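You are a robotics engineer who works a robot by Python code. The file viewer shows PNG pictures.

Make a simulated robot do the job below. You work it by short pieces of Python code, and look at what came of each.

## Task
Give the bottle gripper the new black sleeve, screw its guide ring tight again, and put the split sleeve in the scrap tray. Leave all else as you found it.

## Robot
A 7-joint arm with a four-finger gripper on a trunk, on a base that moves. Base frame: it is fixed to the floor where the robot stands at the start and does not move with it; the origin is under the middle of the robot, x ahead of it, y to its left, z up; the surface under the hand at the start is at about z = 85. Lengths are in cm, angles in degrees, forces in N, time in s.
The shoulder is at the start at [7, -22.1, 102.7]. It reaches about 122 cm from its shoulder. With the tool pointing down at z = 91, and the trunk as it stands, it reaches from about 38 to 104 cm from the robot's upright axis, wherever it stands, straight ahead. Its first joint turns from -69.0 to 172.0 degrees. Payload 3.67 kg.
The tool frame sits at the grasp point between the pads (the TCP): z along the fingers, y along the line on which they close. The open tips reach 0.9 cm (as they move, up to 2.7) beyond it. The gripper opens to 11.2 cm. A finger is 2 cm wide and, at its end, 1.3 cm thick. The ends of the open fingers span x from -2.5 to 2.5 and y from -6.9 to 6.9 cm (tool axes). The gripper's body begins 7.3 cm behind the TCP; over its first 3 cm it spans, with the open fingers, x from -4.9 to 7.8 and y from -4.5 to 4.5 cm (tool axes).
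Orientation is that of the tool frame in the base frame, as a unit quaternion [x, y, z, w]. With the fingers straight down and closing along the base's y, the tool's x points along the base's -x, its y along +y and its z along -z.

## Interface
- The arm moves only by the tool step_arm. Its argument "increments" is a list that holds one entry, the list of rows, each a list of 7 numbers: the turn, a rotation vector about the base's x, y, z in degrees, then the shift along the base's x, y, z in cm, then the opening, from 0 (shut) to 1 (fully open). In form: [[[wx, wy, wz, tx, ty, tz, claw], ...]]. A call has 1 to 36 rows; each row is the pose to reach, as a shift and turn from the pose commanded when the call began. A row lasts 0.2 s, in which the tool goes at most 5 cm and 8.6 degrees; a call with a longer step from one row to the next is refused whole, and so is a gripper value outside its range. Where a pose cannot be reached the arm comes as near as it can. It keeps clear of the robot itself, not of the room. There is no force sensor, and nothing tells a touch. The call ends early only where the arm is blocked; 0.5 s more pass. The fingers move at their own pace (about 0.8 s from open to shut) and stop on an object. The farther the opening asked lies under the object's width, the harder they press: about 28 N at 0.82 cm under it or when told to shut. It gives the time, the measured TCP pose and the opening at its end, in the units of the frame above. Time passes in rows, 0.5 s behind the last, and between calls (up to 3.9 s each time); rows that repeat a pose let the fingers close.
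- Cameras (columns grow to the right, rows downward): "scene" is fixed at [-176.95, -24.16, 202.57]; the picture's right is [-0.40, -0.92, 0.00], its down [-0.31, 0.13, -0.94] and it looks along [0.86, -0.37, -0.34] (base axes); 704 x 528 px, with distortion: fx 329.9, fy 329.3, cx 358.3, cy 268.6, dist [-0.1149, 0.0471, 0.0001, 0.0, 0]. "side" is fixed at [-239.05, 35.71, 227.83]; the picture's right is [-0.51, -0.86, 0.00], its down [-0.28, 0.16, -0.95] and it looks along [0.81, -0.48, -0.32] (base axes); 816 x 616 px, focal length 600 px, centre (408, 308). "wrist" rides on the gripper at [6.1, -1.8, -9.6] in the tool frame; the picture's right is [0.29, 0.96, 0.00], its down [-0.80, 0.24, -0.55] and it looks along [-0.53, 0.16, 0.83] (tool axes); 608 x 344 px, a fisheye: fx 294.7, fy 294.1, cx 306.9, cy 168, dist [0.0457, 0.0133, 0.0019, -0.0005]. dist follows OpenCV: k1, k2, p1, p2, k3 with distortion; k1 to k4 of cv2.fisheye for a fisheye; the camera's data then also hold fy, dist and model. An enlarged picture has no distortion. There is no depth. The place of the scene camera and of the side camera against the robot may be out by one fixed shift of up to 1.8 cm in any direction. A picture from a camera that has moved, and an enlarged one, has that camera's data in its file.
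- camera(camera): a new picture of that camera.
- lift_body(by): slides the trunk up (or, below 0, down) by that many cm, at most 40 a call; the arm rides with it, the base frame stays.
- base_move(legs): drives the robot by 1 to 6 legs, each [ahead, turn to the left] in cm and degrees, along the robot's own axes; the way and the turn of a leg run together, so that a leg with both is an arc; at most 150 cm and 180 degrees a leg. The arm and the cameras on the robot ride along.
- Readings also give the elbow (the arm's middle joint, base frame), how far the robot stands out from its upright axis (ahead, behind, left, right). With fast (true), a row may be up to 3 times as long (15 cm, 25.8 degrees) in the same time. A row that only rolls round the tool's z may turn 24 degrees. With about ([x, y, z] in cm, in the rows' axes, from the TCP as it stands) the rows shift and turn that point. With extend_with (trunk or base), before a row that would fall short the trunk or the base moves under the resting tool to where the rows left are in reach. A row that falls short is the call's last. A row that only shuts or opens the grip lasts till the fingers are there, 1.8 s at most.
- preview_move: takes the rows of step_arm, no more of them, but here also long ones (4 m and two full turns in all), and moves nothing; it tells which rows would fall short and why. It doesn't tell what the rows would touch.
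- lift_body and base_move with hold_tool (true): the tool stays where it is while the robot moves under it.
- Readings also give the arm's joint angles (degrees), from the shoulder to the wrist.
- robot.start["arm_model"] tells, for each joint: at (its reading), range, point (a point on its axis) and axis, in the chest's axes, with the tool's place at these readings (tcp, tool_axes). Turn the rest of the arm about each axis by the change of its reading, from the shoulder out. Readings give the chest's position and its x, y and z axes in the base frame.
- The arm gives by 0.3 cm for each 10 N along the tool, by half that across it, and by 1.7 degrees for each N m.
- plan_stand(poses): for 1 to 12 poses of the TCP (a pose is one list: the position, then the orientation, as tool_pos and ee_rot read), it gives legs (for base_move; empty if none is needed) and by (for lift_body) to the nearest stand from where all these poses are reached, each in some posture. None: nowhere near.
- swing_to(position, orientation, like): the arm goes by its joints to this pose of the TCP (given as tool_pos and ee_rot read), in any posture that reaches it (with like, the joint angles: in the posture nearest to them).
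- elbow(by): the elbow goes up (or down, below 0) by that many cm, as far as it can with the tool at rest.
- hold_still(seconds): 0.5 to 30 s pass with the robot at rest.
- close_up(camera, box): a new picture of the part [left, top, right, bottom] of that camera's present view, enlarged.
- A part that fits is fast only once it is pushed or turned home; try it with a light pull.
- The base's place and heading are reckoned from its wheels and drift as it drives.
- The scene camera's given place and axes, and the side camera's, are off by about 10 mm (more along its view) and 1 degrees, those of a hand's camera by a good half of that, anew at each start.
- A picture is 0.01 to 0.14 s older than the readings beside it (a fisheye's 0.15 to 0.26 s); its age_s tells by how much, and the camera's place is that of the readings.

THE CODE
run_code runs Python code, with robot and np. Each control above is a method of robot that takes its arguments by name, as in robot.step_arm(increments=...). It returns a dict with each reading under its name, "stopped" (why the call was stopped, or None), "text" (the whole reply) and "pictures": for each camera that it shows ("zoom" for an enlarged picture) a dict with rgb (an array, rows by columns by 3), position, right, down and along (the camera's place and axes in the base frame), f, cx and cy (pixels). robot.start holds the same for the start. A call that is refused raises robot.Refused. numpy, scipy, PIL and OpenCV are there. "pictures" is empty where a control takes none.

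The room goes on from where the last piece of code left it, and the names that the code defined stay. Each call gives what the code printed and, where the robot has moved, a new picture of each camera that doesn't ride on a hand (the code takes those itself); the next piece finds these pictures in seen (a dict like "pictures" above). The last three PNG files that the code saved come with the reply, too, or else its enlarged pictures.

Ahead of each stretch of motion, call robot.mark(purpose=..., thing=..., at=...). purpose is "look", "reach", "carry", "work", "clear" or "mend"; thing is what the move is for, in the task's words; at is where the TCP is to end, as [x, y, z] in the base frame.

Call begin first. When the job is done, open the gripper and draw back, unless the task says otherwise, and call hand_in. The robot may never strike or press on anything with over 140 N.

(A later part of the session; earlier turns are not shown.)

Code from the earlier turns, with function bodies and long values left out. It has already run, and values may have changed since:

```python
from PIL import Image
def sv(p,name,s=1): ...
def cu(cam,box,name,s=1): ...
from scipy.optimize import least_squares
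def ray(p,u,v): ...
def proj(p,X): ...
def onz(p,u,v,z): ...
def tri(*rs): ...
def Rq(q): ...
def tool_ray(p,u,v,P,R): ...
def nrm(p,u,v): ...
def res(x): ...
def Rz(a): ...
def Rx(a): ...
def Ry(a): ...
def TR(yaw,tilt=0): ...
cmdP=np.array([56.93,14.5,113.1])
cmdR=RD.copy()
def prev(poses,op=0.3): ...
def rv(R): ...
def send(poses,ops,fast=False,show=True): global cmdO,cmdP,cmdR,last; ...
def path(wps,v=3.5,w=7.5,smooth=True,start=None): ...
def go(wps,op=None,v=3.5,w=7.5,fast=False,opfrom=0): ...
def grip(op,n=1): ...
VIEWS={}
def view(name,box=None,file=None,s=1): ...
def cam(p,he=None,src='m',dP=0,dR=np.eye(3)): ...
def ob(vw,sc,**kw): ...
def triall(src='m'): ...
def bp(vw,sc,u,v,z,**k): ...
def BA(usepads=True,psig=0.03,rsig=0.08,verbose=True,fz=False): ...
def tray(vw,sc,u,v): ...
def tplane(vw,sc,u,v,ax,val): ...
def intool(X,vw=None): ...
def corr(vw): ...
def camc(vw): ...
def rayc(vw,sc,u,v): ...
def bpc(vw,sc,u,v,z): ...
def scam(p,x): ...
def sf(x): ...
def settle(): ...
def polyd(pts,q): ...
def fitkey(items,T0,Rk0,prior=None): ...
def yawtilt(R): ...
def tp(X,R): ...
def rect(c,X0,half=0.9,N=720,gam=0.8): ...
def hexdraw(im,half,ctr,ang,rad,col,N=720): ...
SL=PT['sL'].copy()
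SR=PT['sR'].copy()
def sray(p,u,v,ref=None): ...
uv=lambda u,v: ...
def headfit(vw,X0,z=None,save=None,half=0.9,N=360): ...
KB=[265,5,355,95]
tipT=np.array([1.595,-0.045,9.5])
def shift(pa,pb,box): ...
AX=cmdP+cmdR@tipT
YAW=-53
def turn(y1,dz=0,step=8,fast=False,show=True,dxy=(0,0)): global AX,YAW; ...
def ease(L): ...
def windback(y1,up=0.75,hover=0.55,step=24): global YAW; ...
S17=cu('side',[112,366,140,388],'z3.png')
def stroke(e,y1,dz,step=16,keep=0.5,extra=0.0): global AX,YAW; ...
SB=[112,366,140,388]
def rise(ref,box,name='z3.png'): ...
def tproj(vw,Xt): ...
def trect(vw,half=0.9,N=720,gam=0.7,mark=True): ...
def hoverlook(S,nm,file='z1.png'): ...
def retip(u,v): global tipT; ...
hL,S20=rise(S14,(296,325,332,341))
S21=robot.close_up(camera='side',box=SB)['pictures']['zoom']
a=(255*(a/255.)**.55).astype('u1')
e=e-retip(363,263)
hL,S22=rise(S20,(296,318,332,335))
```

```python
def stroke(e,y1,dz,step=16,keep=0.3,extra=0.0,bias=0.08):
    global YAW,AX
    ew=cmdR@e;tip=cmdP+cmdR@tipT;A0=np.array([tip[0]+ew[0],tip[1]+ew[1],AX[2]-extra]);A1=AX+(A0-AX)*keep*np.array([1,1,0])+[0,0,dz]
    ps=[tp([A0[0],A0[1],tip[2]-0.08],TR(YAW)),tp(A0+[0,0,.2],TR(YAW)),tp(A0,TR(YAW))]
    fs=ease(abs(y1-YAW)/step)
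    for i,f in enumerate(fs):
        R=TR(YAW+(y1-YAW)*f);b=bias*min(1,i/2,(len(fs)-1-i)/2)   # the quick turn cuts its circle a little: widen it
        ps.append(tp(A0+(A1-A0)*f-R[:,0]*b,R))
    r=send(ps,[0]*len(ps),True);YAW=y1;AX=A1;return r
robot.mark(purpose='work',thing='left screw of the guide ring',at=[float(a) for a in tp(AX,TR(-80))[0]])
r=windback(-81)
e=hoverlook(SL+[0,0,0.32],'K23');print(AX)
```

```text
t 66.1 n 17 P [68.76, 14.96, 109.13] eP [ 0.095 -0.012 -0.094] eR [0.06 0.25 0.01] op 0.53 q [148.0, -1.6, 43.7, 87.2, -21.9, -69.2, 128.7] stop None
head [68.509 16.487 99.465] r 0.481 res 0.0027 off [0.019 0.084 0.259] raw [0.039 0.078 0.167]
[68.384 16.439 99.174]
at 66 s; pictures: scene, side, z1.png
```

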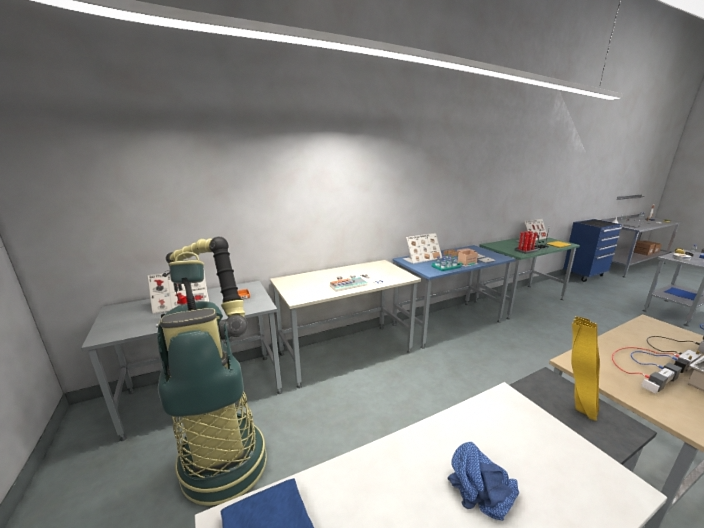

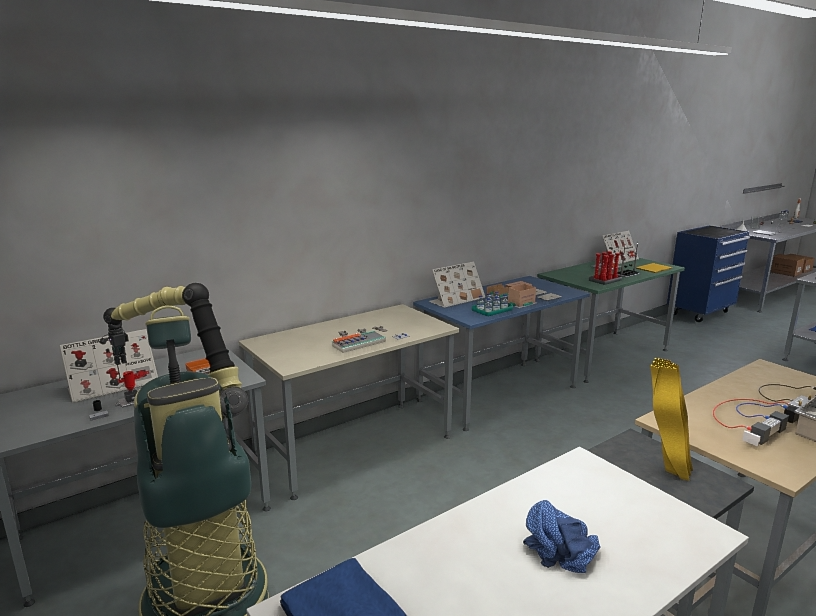

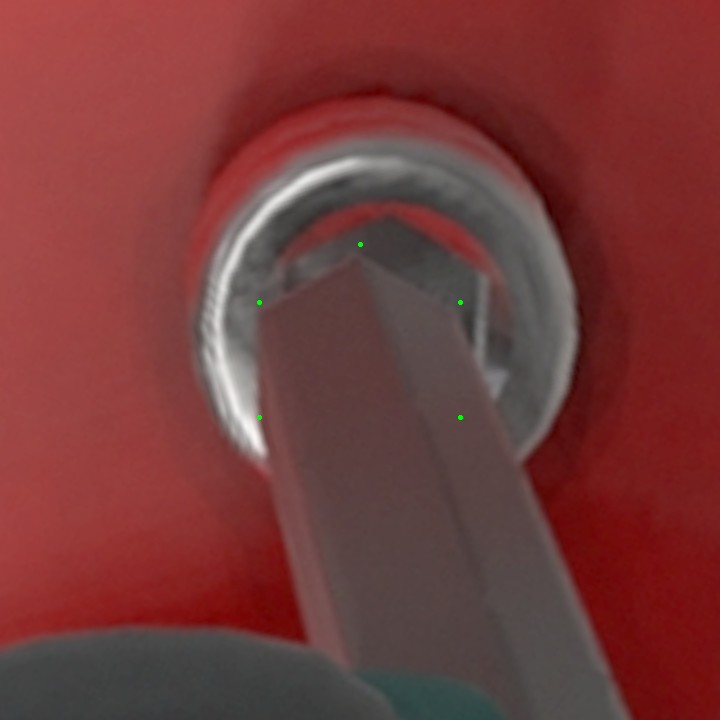

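```python
e=e-retip(359,257);print(e,tipT)
robot.mark(purpose='work',thing='left screw of the guide ring',at=[float(a) for a in tp(AX,TR(220))[0]])
r=stroke(e,220,0.083,keep=0.2)
settle();view('K24',KB);trect('K24').save('z2.png')
hL,S24=rise(S22,(296,315,332,333))
```

```text
[0.051 0.086 0.   ] [ 1.46 -0.05  9.5 ]
t 71.1 n 23 P [67.28, 15.33, 108.7] eP [-0.034 -0.138 -0.057] eR [ 0.07  0.15 -0.01] op 0.53 q [112.0, 12.9, 93.8, 89.1, -68.4, -98.7, -141.5] stop None
head rise cm 0.087 dx -0.38 q 0.93
at 71 s; pictures: scene, side, z2.png, z3.png
```

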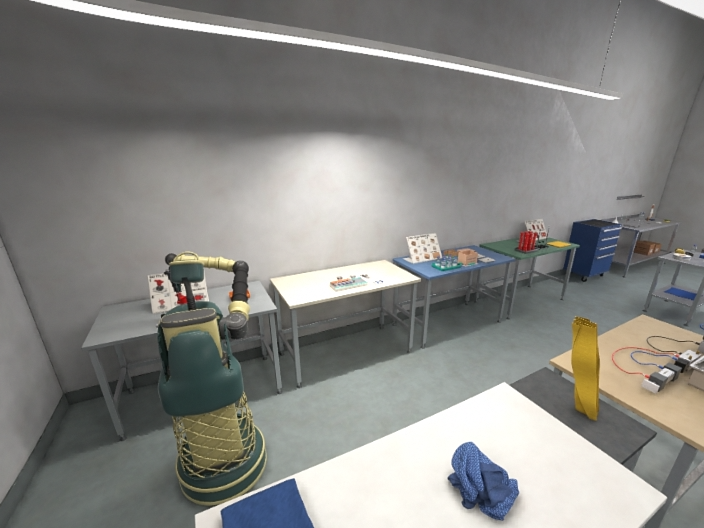

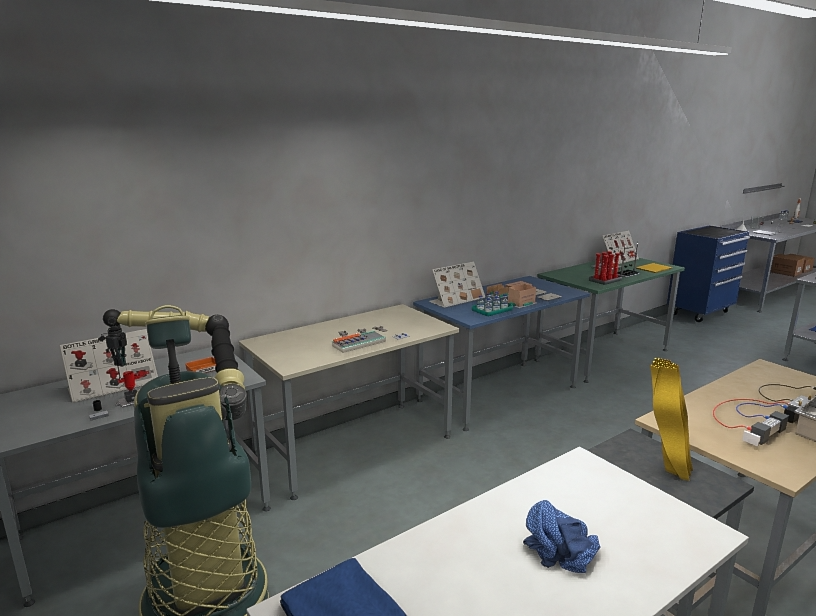

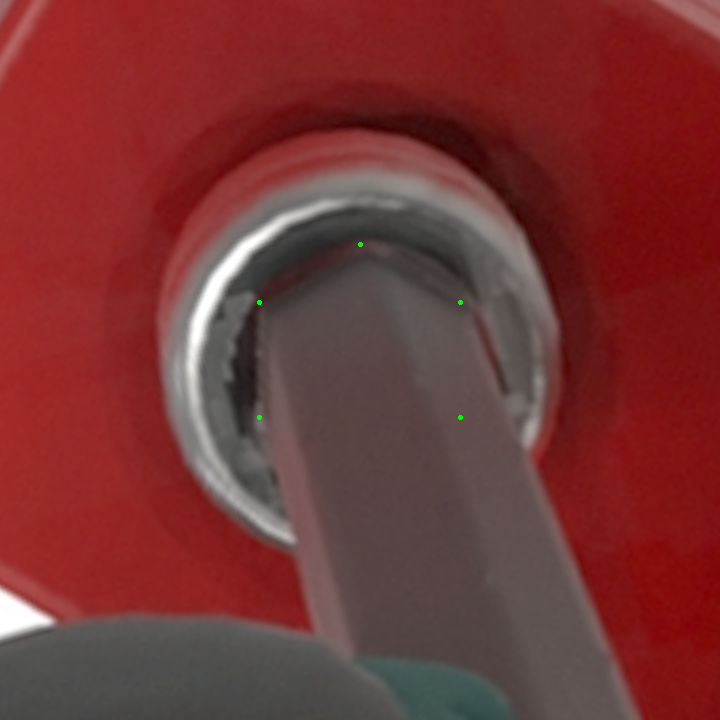

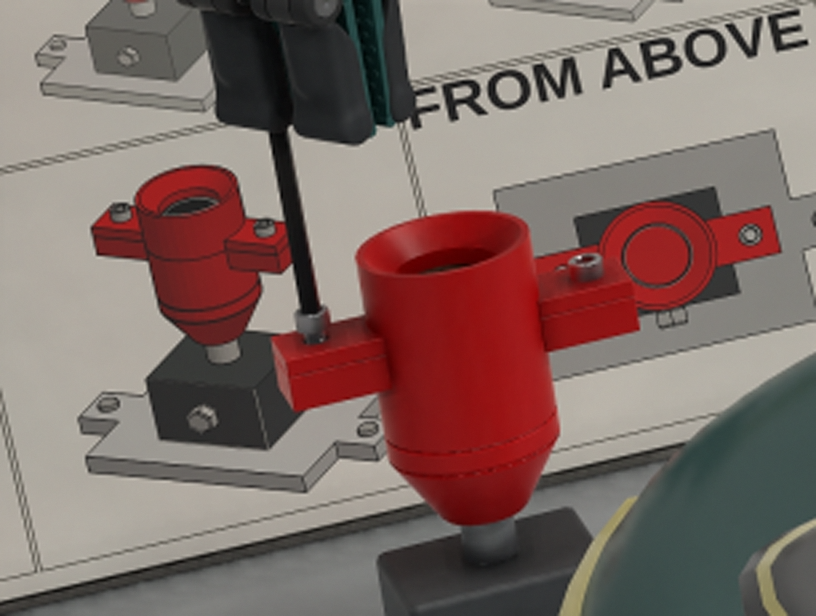

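```python
robot.mark(purpose='work',thing='left screw of the guide ring',at=[float(a) for a in tp(AX,TR(-80))[0]])
r=windback(-81)
e=hoverlook(SL+[0,0,0.405],'K25');print(AX)
view('W25',None,'w.png',1.5)
S25=cu('side',[86,366,102,380],'z2.png')
```

```text
t 74.9 n 17 P [68.61, 14.97, 109.45] eP [-0.068 -0.04   0.143] eR [ 0.03 -0.32  0.17] op 0.53 q [147.9, -1.3, 44.2, 87.4, -22.7, -69.0, 129.1] stop None
head [68.417 16.386 99.55 ] r 0.488 res 0.0025 off [0.003 0.021 0.257] raw [-0.028  0.029  0.399]
[68.4   16.445 99.257]
at 75 s; pictures: scene, side, z1.png, w.png, z2.png
```

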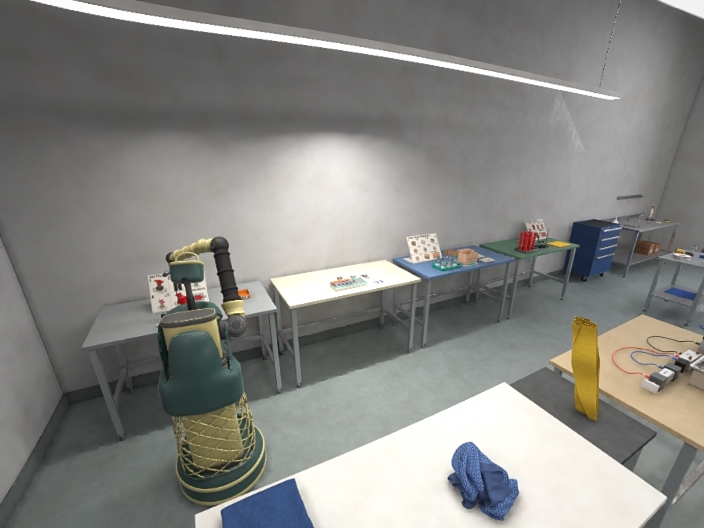

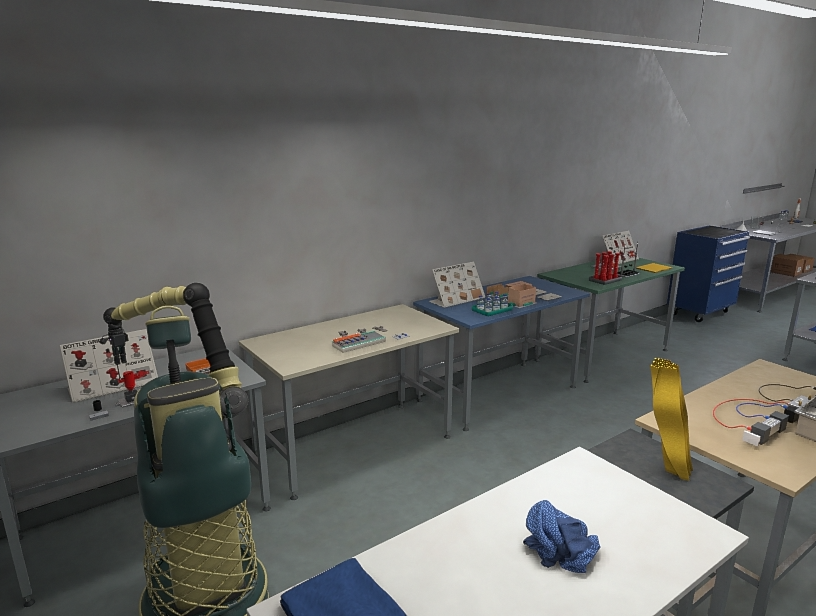

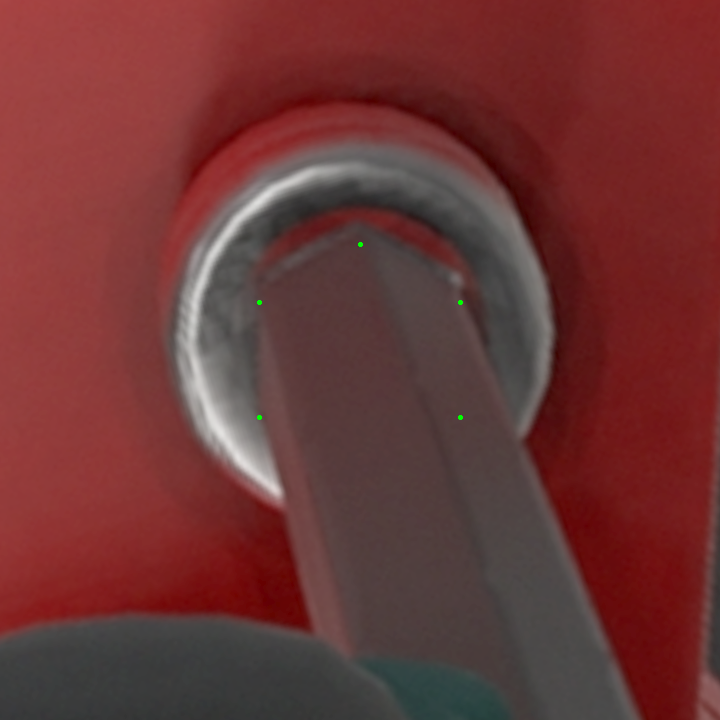

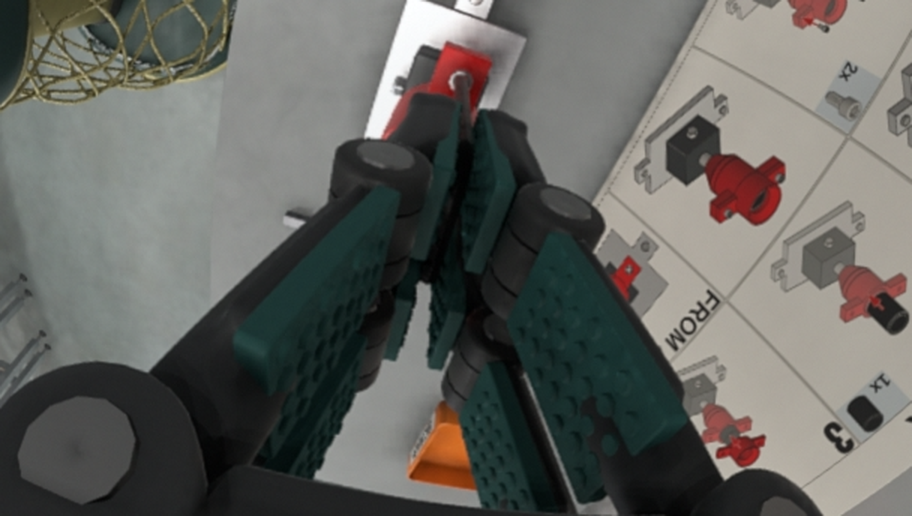

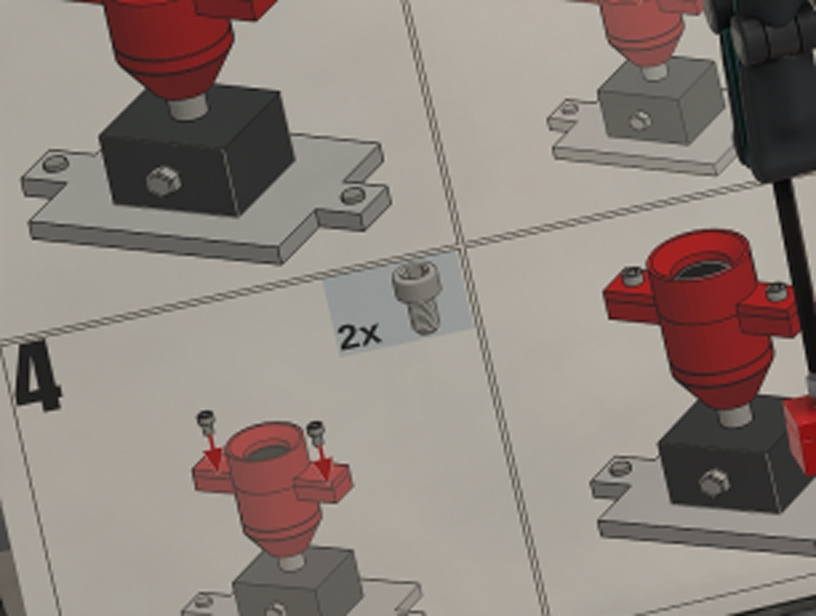

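```python
e=e-retip(360,234);print(e,tipT)
robot.mark(purpose='work',thing='left screw of the guide ring',at=[float(a) for a in tp(AX,TR(220))[0]])
r=stroke(e,220,0.06,keep=0.2,bias=0.07)
settle();view('K26',KB);trect('K26').save('z2.png')
hL,S26=rise(S24,(296,313,332,331))
```

```text
[-0.023  0.021  0.   ] [ 1.486 -0.05   9.5  ]
t 79.8 n 23 P [67.37, 15.36, 108.72] eP [ 0.072 -0.092 -0.097] eR [-0.04  0.11  0.13] op 0.53 q [112.0, 12.9, 94.0, 89.1, -68.5, -98.8, -141.5] stop None
head rise cm 0.001 dx 0.38 q 0.98
at 80 s; pictures: scene, side, z2.png, z3.png
```

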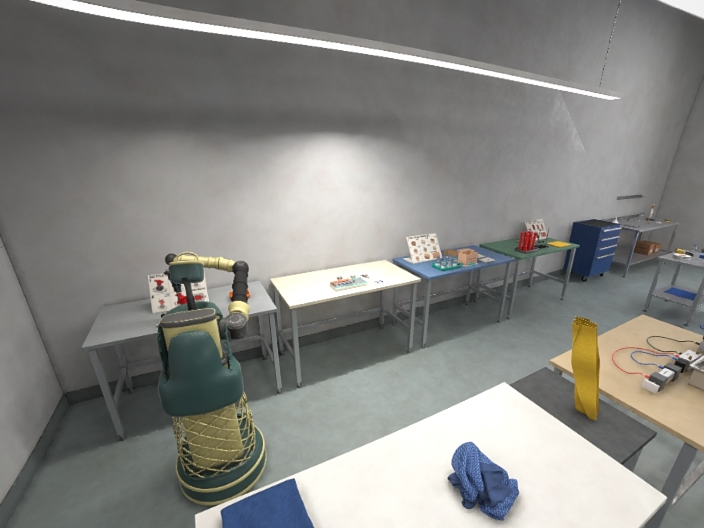

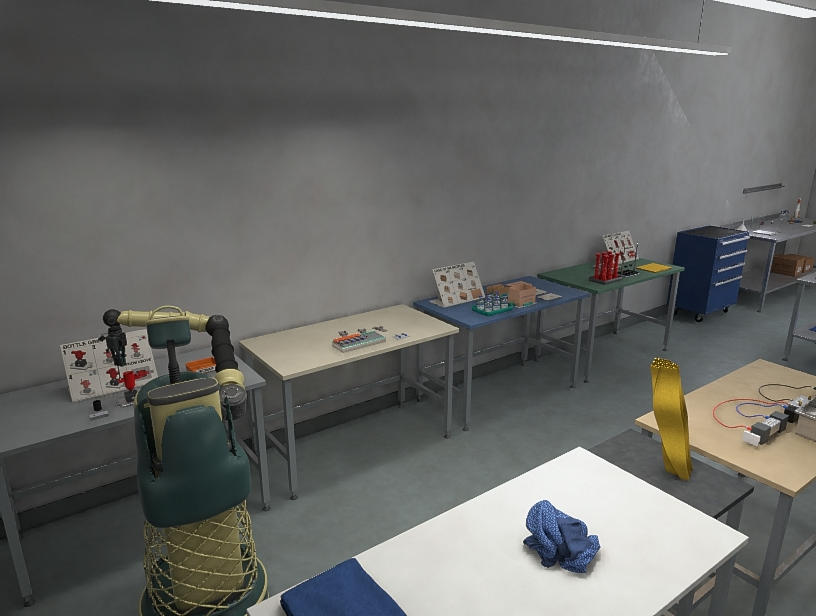

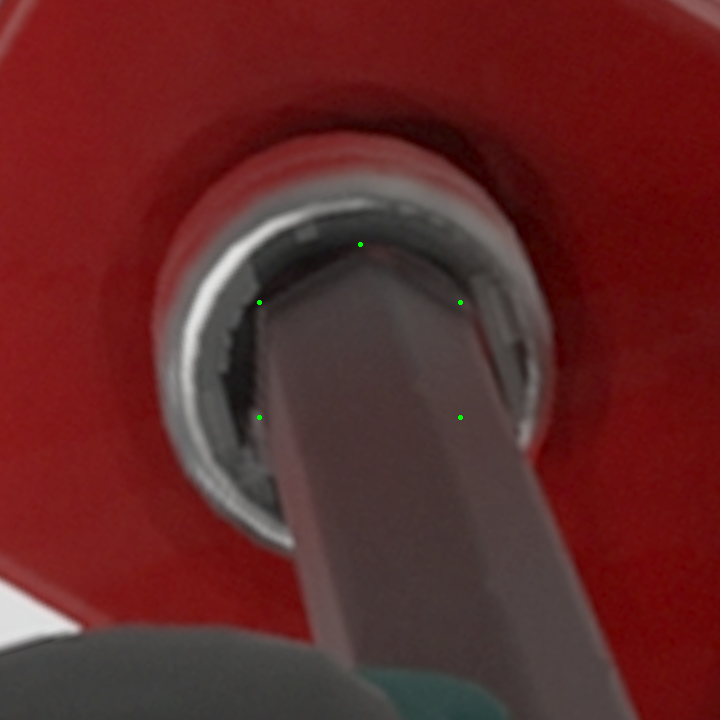

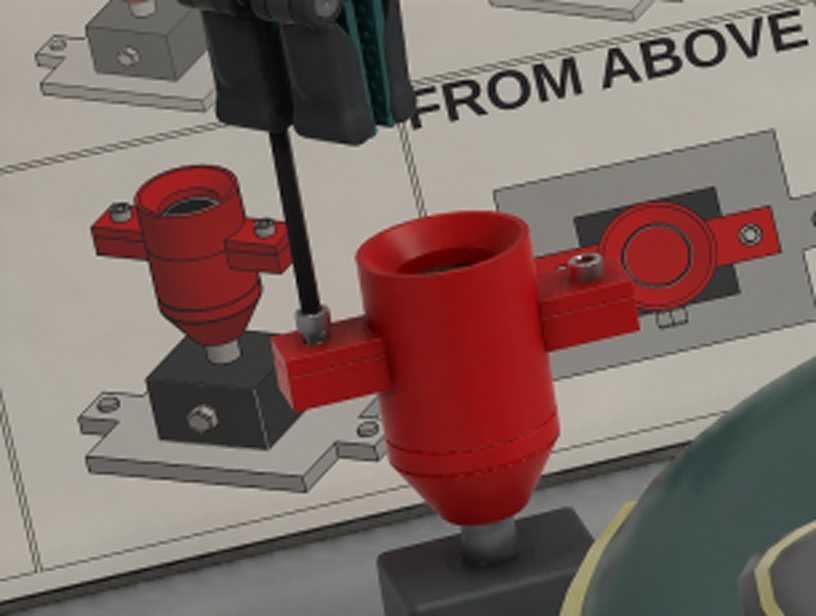

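```python
def circfit(items,X0,r0,fixz=None):
    def f(x):
        z=x[2] if fixz is None else fixz
        return np.array([np.linalg.norm(bpc(vw,sc,u,v,z)[:2]-x[:2])-x[3] for vw,sc,pts in items for u,v in pts]+[(x[2]-X0[2])*1e-3])
    s=least_squares(f,list(X0)+[r0]);return s.x,s.fun.round(2)
RT=circfit([('F',1,[(157,365),(290,277),(424,400),(300,488),(200,453),(380,308),(200,298),(390,460)]),('G1',1.5,[(330,590),(450,701),(660,490),(540,379),(400,432),(580,655),(640,418)])],[68.7,12.4,100.9],2.2);print(RT)
AXL=AX.copy();AXL[2]=98.865
AXR=np.array([SR[0]+0.0,SR[1]+0.03,98.865+0.02])
ztr=102.6
ps=[tp(AX+[0,0,.4],TR(220)),tp(AX+[0,0,1.2],TR(220))]
fs=ease((220+117)/22)
for f in fs:
    g=np.clip((f-0.15)/0.7,0,1);g=g*g*(3-2*g)
    z=np.interp(f,[0,.15,.85,1],[AX[2]+1.2,ztr,ztr,SR[2]+1.4])
    ps.append(tp([AX[0]+(AXR[0]-AX[0])*g,AX[1]+(AXR[1]-AX[1])*g,z],TR(220-337*f)))
prev([ps[0],ps[5],ps[9],ps[13],ps[-1]][:1],0)
robot.mark(purpose='reach',thing='right screw of the guide ring',at=[float(a) for a in ps[-1][0]])
r=send(ps,[0]*len(ps),True);YAW=-117;AX=AXR.copy()
e=hoverlook(SR,'K27')
Image.fromarray(rect(cam(VIEWS['K27']),headfit('K27',SR)[0])).save('z2.png')
S27=cu('side',SB,'z3.png')
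```

```text
(array([ 68.744,  12.425, 100.803,   2.509]), array([-0.03, -0.03, -0.03, -0.01,  0.03,  0.05, -0.06, -0.05, -0.04, -0.04, -0.04, -0.02,  0.16,  0.15, -0.02, -0.  ]))
every row is in reach
t 84.2 n 19 P [68.43, 7.17, 110.02] eP [ 0.044  0.051 -0.085] eR [ 0.32 -0.08 -0.07] op 0.53 q [154.9, -0.5, 33.7, 93.2, -14.3, -65.8, 154.2] stop None
head [69.054  8.557 99.205] r 0.479 res 0.0101 off [-0.043 -0.007  1.4  ] raw [-0.027 -0.011  1.323]
at 84 s; pictures: scene, side, z1.png, z2.png, z3.png
```

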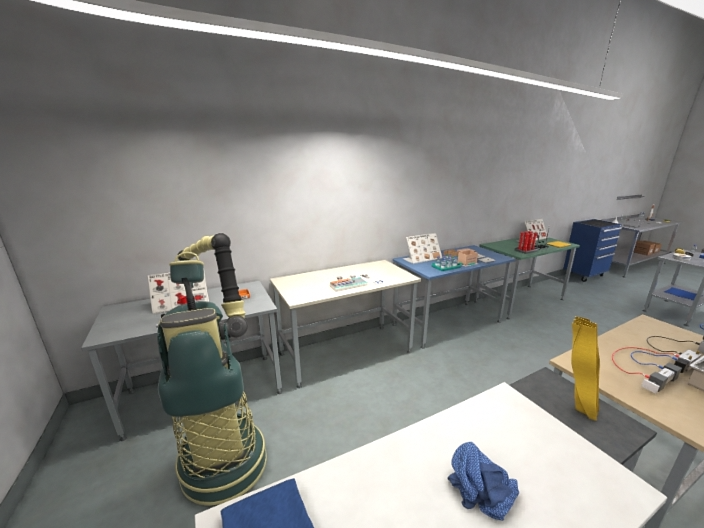

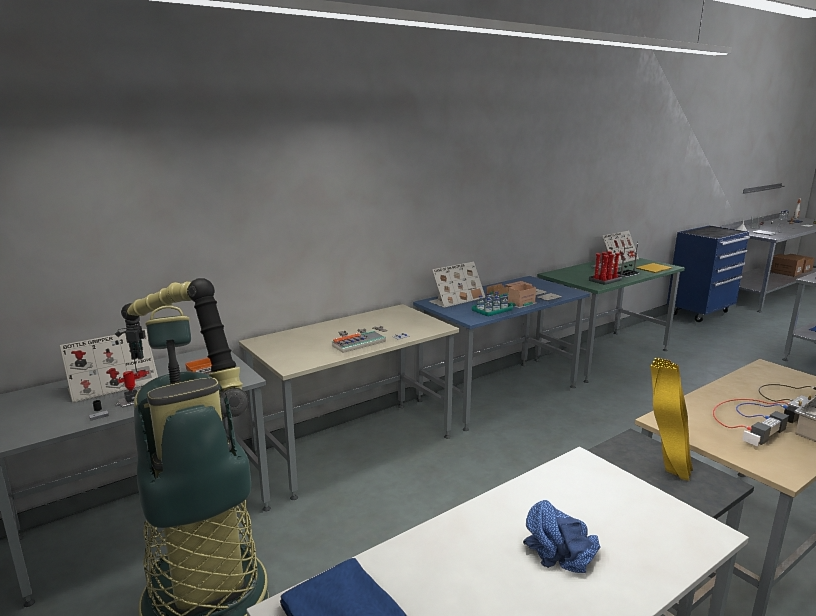

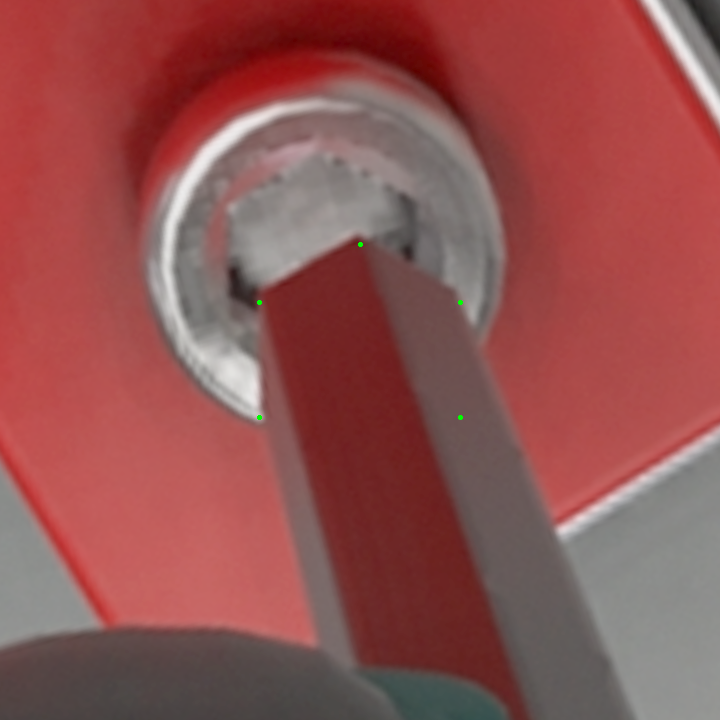

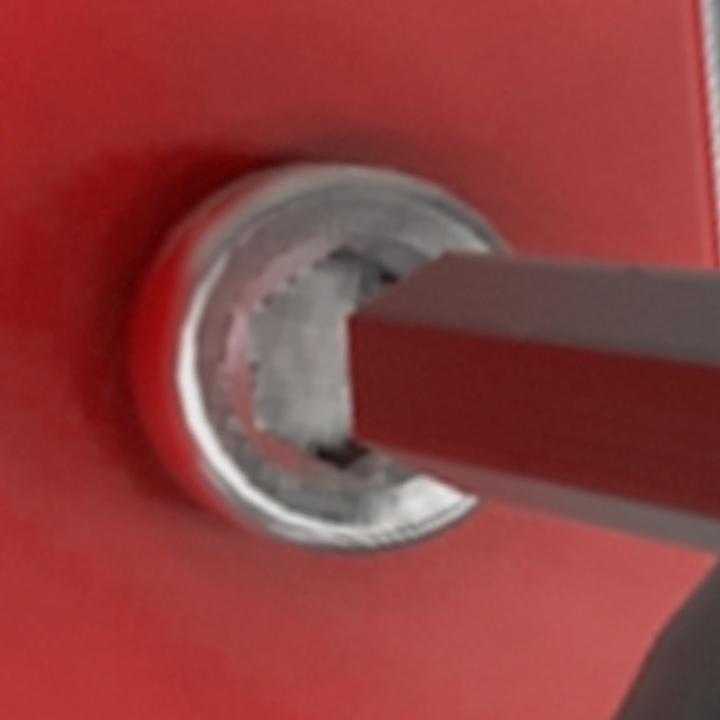

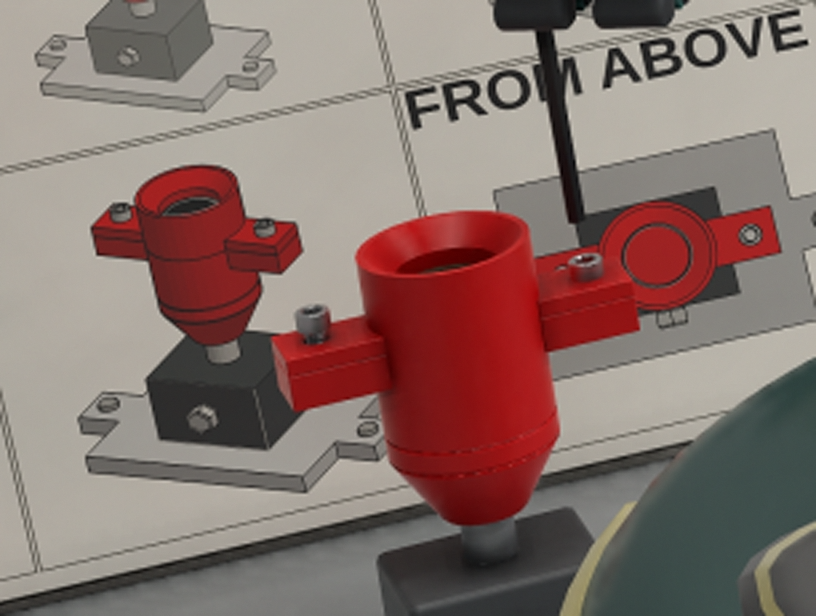

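```python
e=e-retip(360,236);print(e,tipT)
SR[2]=99.16;AX=cmdP+cmdR@tipT+cmdR@e;AX[2]=98.87;print(AX)
robot.mark(purpose='reach',thing='right screw of the guide ring',at=[float(a) for a in tp(AX,TR(YAW))[0]])
r=go([tp(AX+[0,0,.55],TR(YAW))],v=1)
e=hoverlook(SR,'K28')
S28=cu('side',SB,'z3.png')
```

```text
[-0.064 -0.007  0.   ] [ 1.507 -0.05   9.5  ]
[68.99   8.432 98.87 ]
t 85.1 n 3 P [68.36, 7.21, 108.81] eP [ 0.009  0.144 -0.11 ] eR [0.26 0.02 0.09] op 0.53 q [154.4, -0.5, 33.7, 94.0, -14.7, -64.7, 154.5] stop None
head [69.077  8.614 99.16 ] r 0.475 res 0.0076 off [0.011 0.083 0.26 ] raw [0.033 0.077 0.156]
at 85 s; pictures: scene, side, z1.png, z3.png
```

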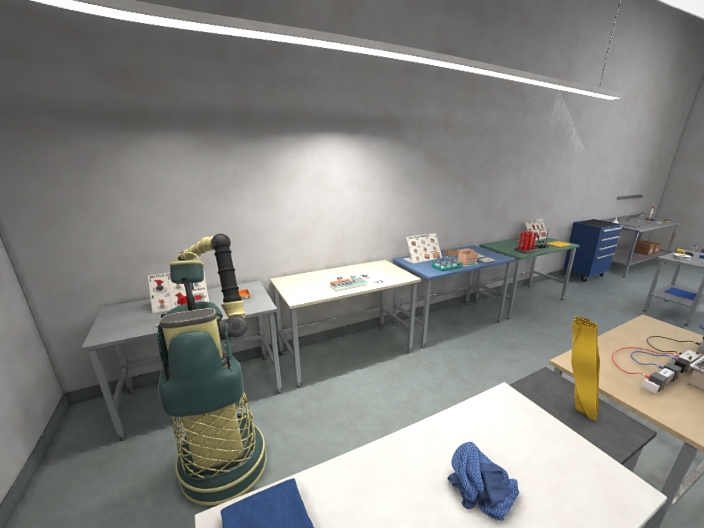

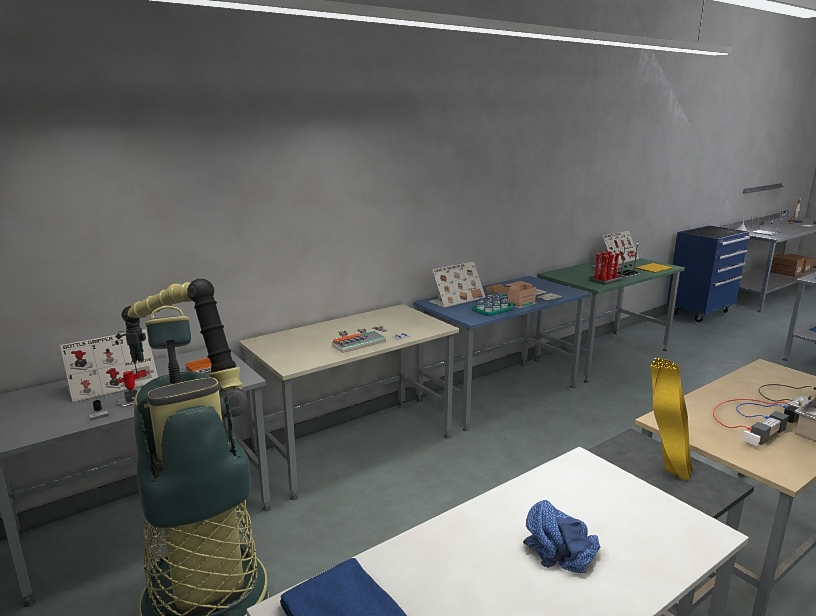

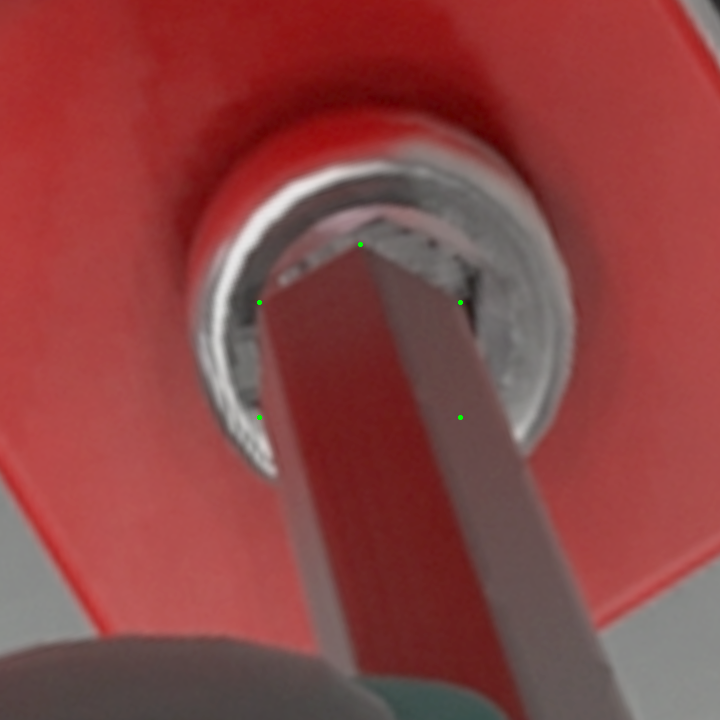

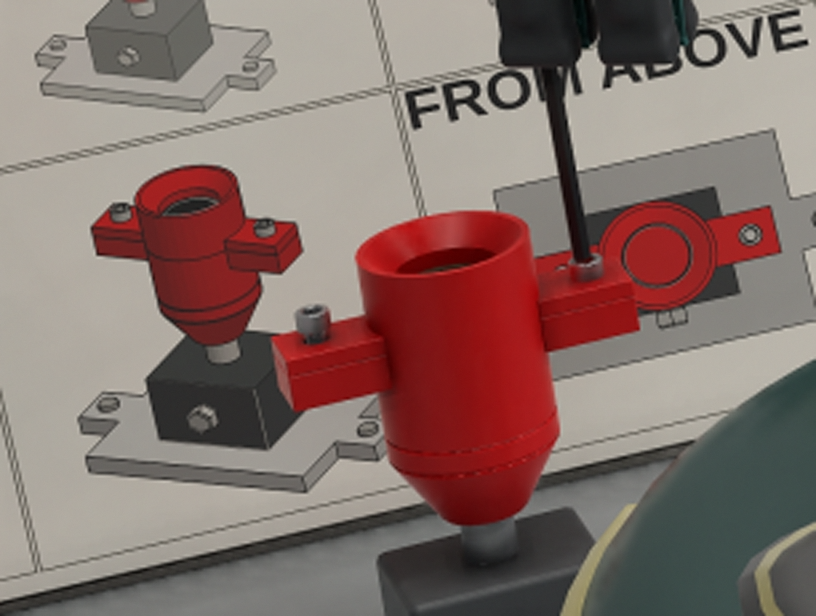

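```python
robot.mark(purpose='work',thing='right screw of the guide ring',at=[float(a) for a in tp(AX,TR(-90))[0]])
r=stroke(e,-90,0.0,step=6,keep=0.9,bias=0.0)
settle();view('K29',KB);trect('K29').save('z2.png')
S29=cu('side',SB,'z3.png');print(AX)
```

```text
t 87.3 n 9 P [69.21, 6.8, 108.34] eP [ 0.099 -0.099 -0.03 ] eR [0.08 0.08 0.08] op 0.53 q [150.2, 4.0, 39.3, 93.3, -23.1, -66.8, 133.6] stop None
[69.061  8.406 98.87 ]
at 87 s; pictures: scene, side, z2.png, z3.png
```

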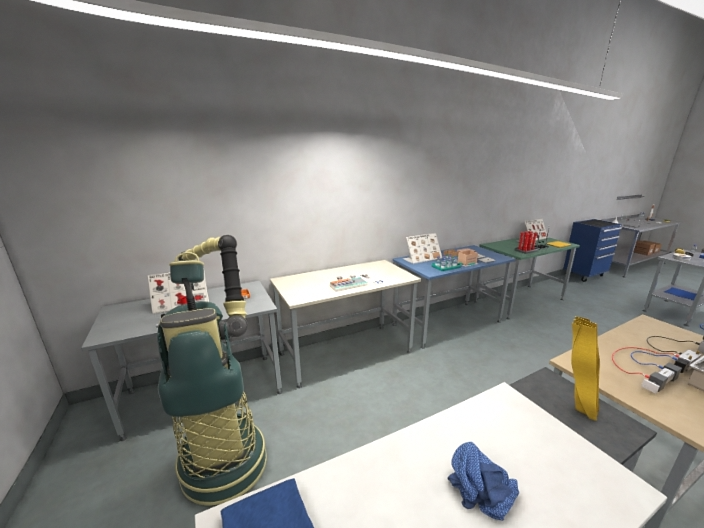

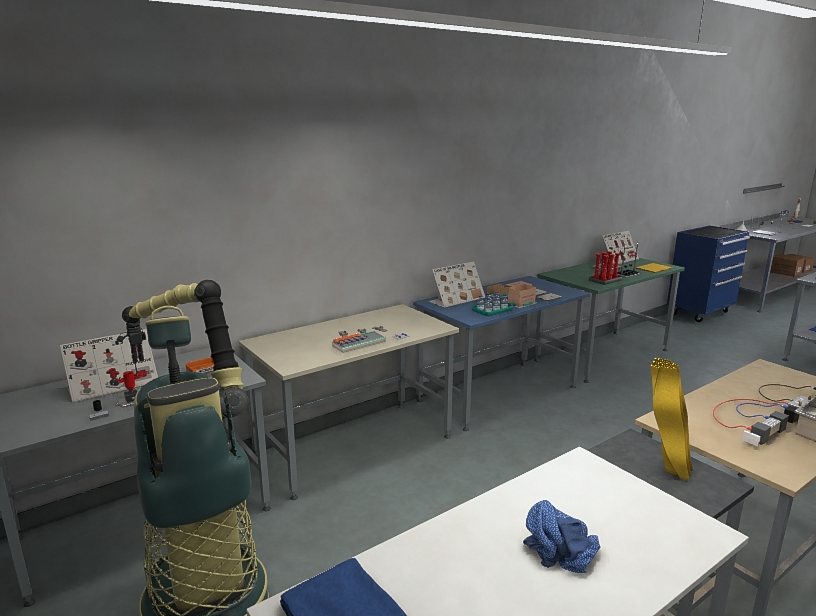

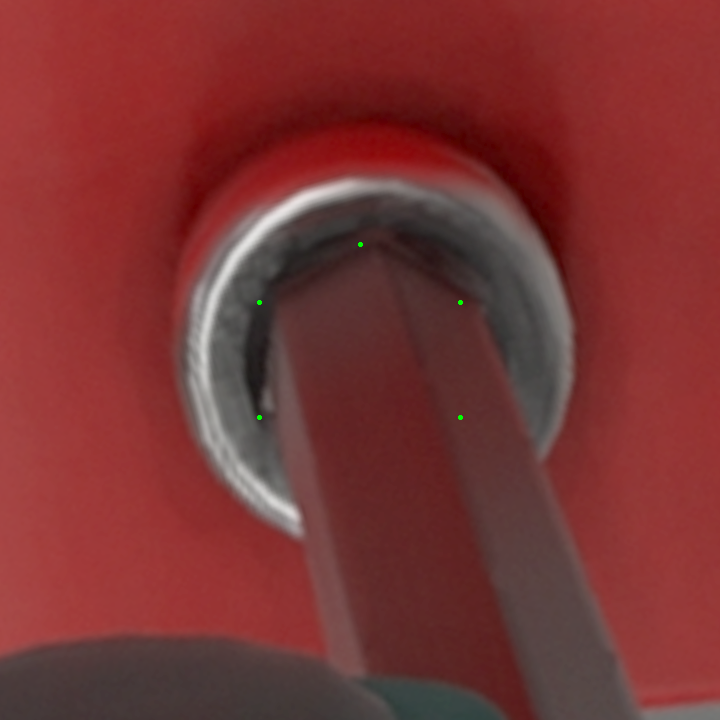

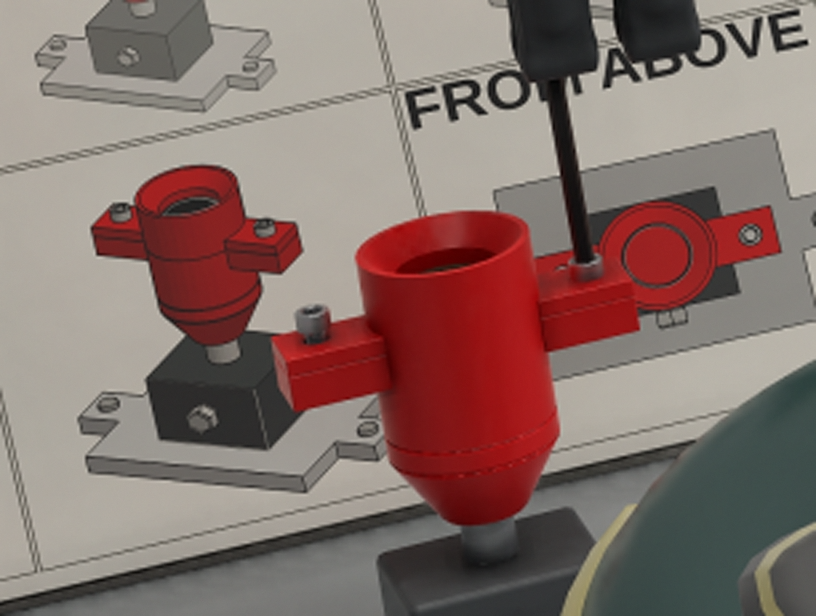

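```python
def turn(y1,dz=0,step=16,dxy=(0,0),bias=0.06):
    global YAW,AX
    fs=ease(abs(y1-YAW)/step);dv=np.array([dxy[0],dxy[1],dz]);ps=[]
    for i,f in enumerate(fs):
        R=TR(YAW+(y1-YAW)*f);b=bias*min(1,i/2,(len(fs)-1-i)/2);ps.append(tp(AX+dv*f-R[:,0]*b,R))
    r=send(ps,[0]*len(ps),step>8.5);YAW=y1;AX=AX+dv;return r
RB=(568,258,604,276)
robot.mark(purpose='work',thing='right screw of the guide ring',at=[float(a) for a in tp(AX,TR(220))[0]])
r=turn(222,dz=0.085,dxy=(-0.03,0.05))
settle();hR,S30=rise(S29,RB)
r=windback(-79)
e=hoverlook(SR+[0,0,0.09],'K31');print(AX)
```

```text
t 92.0 n 21 P [67.94, 7.28, 108.48] eP [-0.004 -0.13   0.025] eR [-0.32 -0.12  0.35] op 0.53 q [112.4, 21.0, 92.9, 94.5, -68.2, -99.2, -146.6] stop None
head rise cm 0.089 dx 0.01 q 0.95
t 95.8 n 17 P [69.32, 6.97, 108.91] eP [-0.048 -0.016 -0.095] eR [0.23 0.1  0.2 ] op 0.53 q [148.7, 5.8, 42.0, 92.7, -26.2, -68.3, 124.8] stop None
head [69.054  8.467 99.25 ] r 0.476 res 0.0067 off [-0.048  0.095  0.255] raw [-0.029  0.09   0.167]
[69.031  8.456 98.955]
at 96 s; pictures: scene, side, z3.png, z1.png
```

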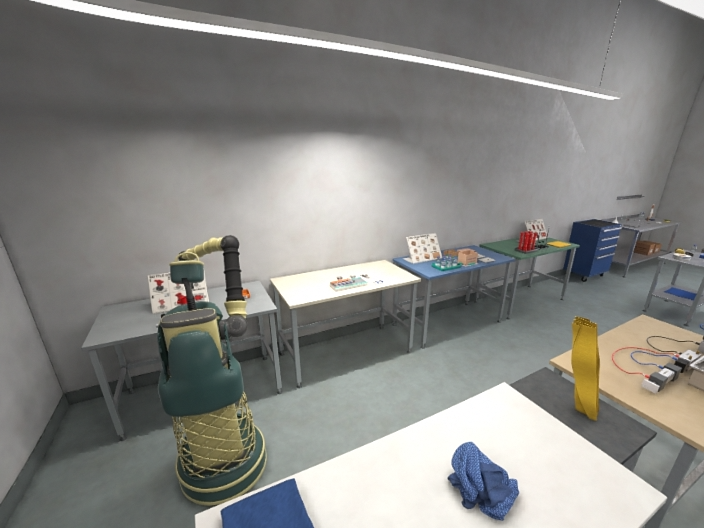

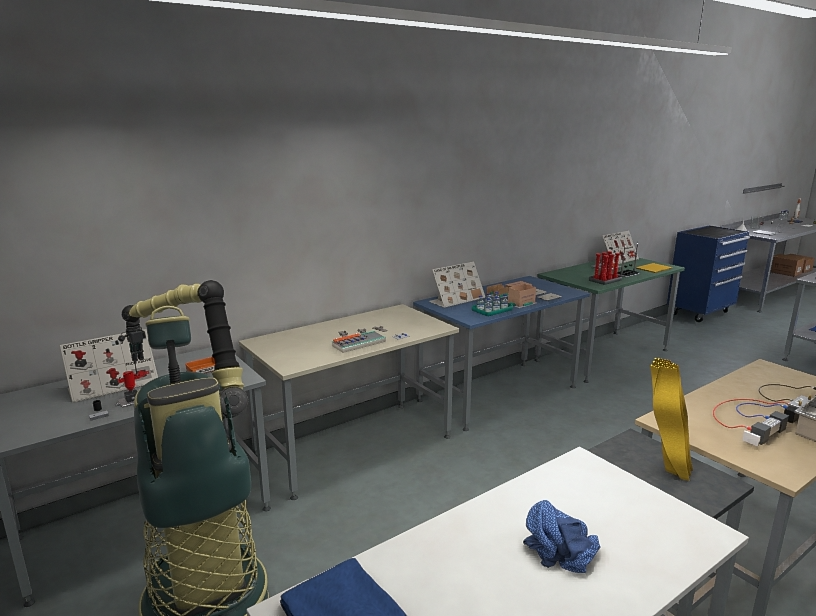

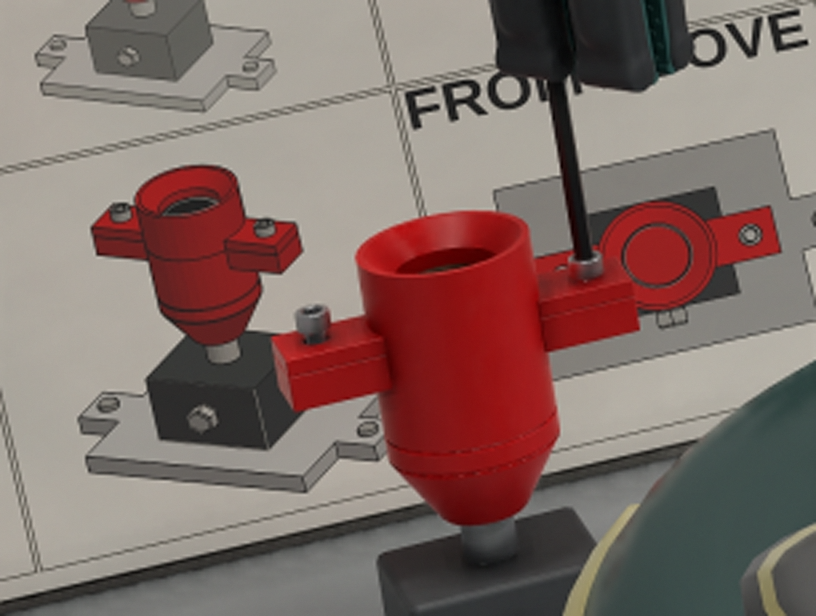

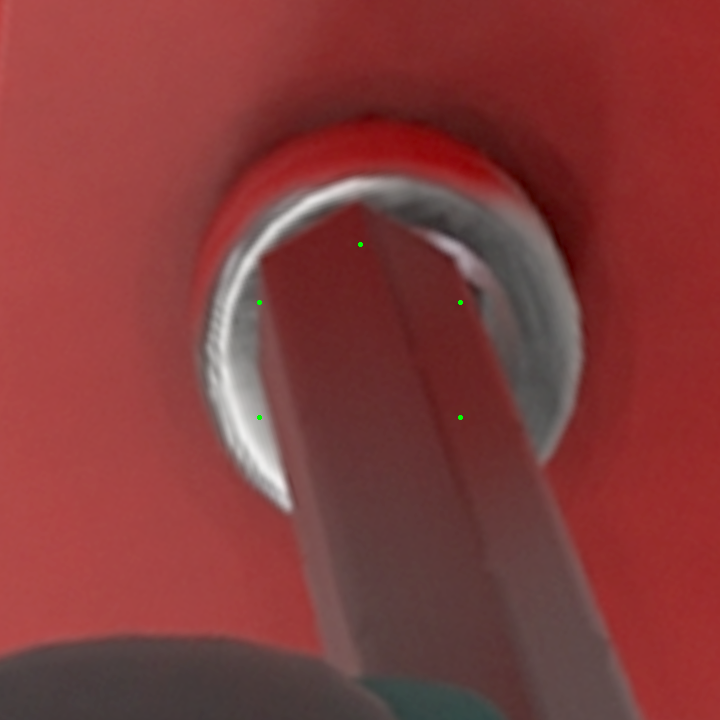

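```python
e=e-retip(358,203);print(e,tipT)
robot.mark(purpose='work',thing='right screw of the guide ring',at=[float(a) for a in tp(AX,TR(222))[0]])
r=stroke(e,222,0.083,keep=0.15,bias=0.05)
settle();hR,S32=rise(S30,(568,256,604,274),None)
r=windback(-79)
e=hoverlook(SR+[0,0,0.175],'K33');print(AX)
```

```text
[-0.152  0.1    0.   ] [ 1.611 -0.055  9.5  ]
t 100.9 n 23 P [67.88, 7.26, 108.59] eP [-0.006 -0.073  0.052] eR [ 0.3  -0.13 -0.16] op 0.53 q [112.6, 21.5, 92.9, 94.9, -68.0, -98.5, -146.2] stop None
head rise cm 0.079 dx -0.56 q 0.95
t 104.9 n 17 P [69.52, 6.9, 108.99] eP [ 0.112  0.019 -0.098] eR [ 0.09 -0.07 -0.04] op 0.53 q [148.6, 5.9, 42.0, 92.5, -26.3, -68.6, 125.0] stop None
head [69.198  8.422 99.335] r 0.480 res 0.0073 off [-0.088  0.018  0.253] raw [-0.068  0.013  0.157]
[69.047  8.452 99.038]
at 105 s; pictures: scene, side, z1.png
```

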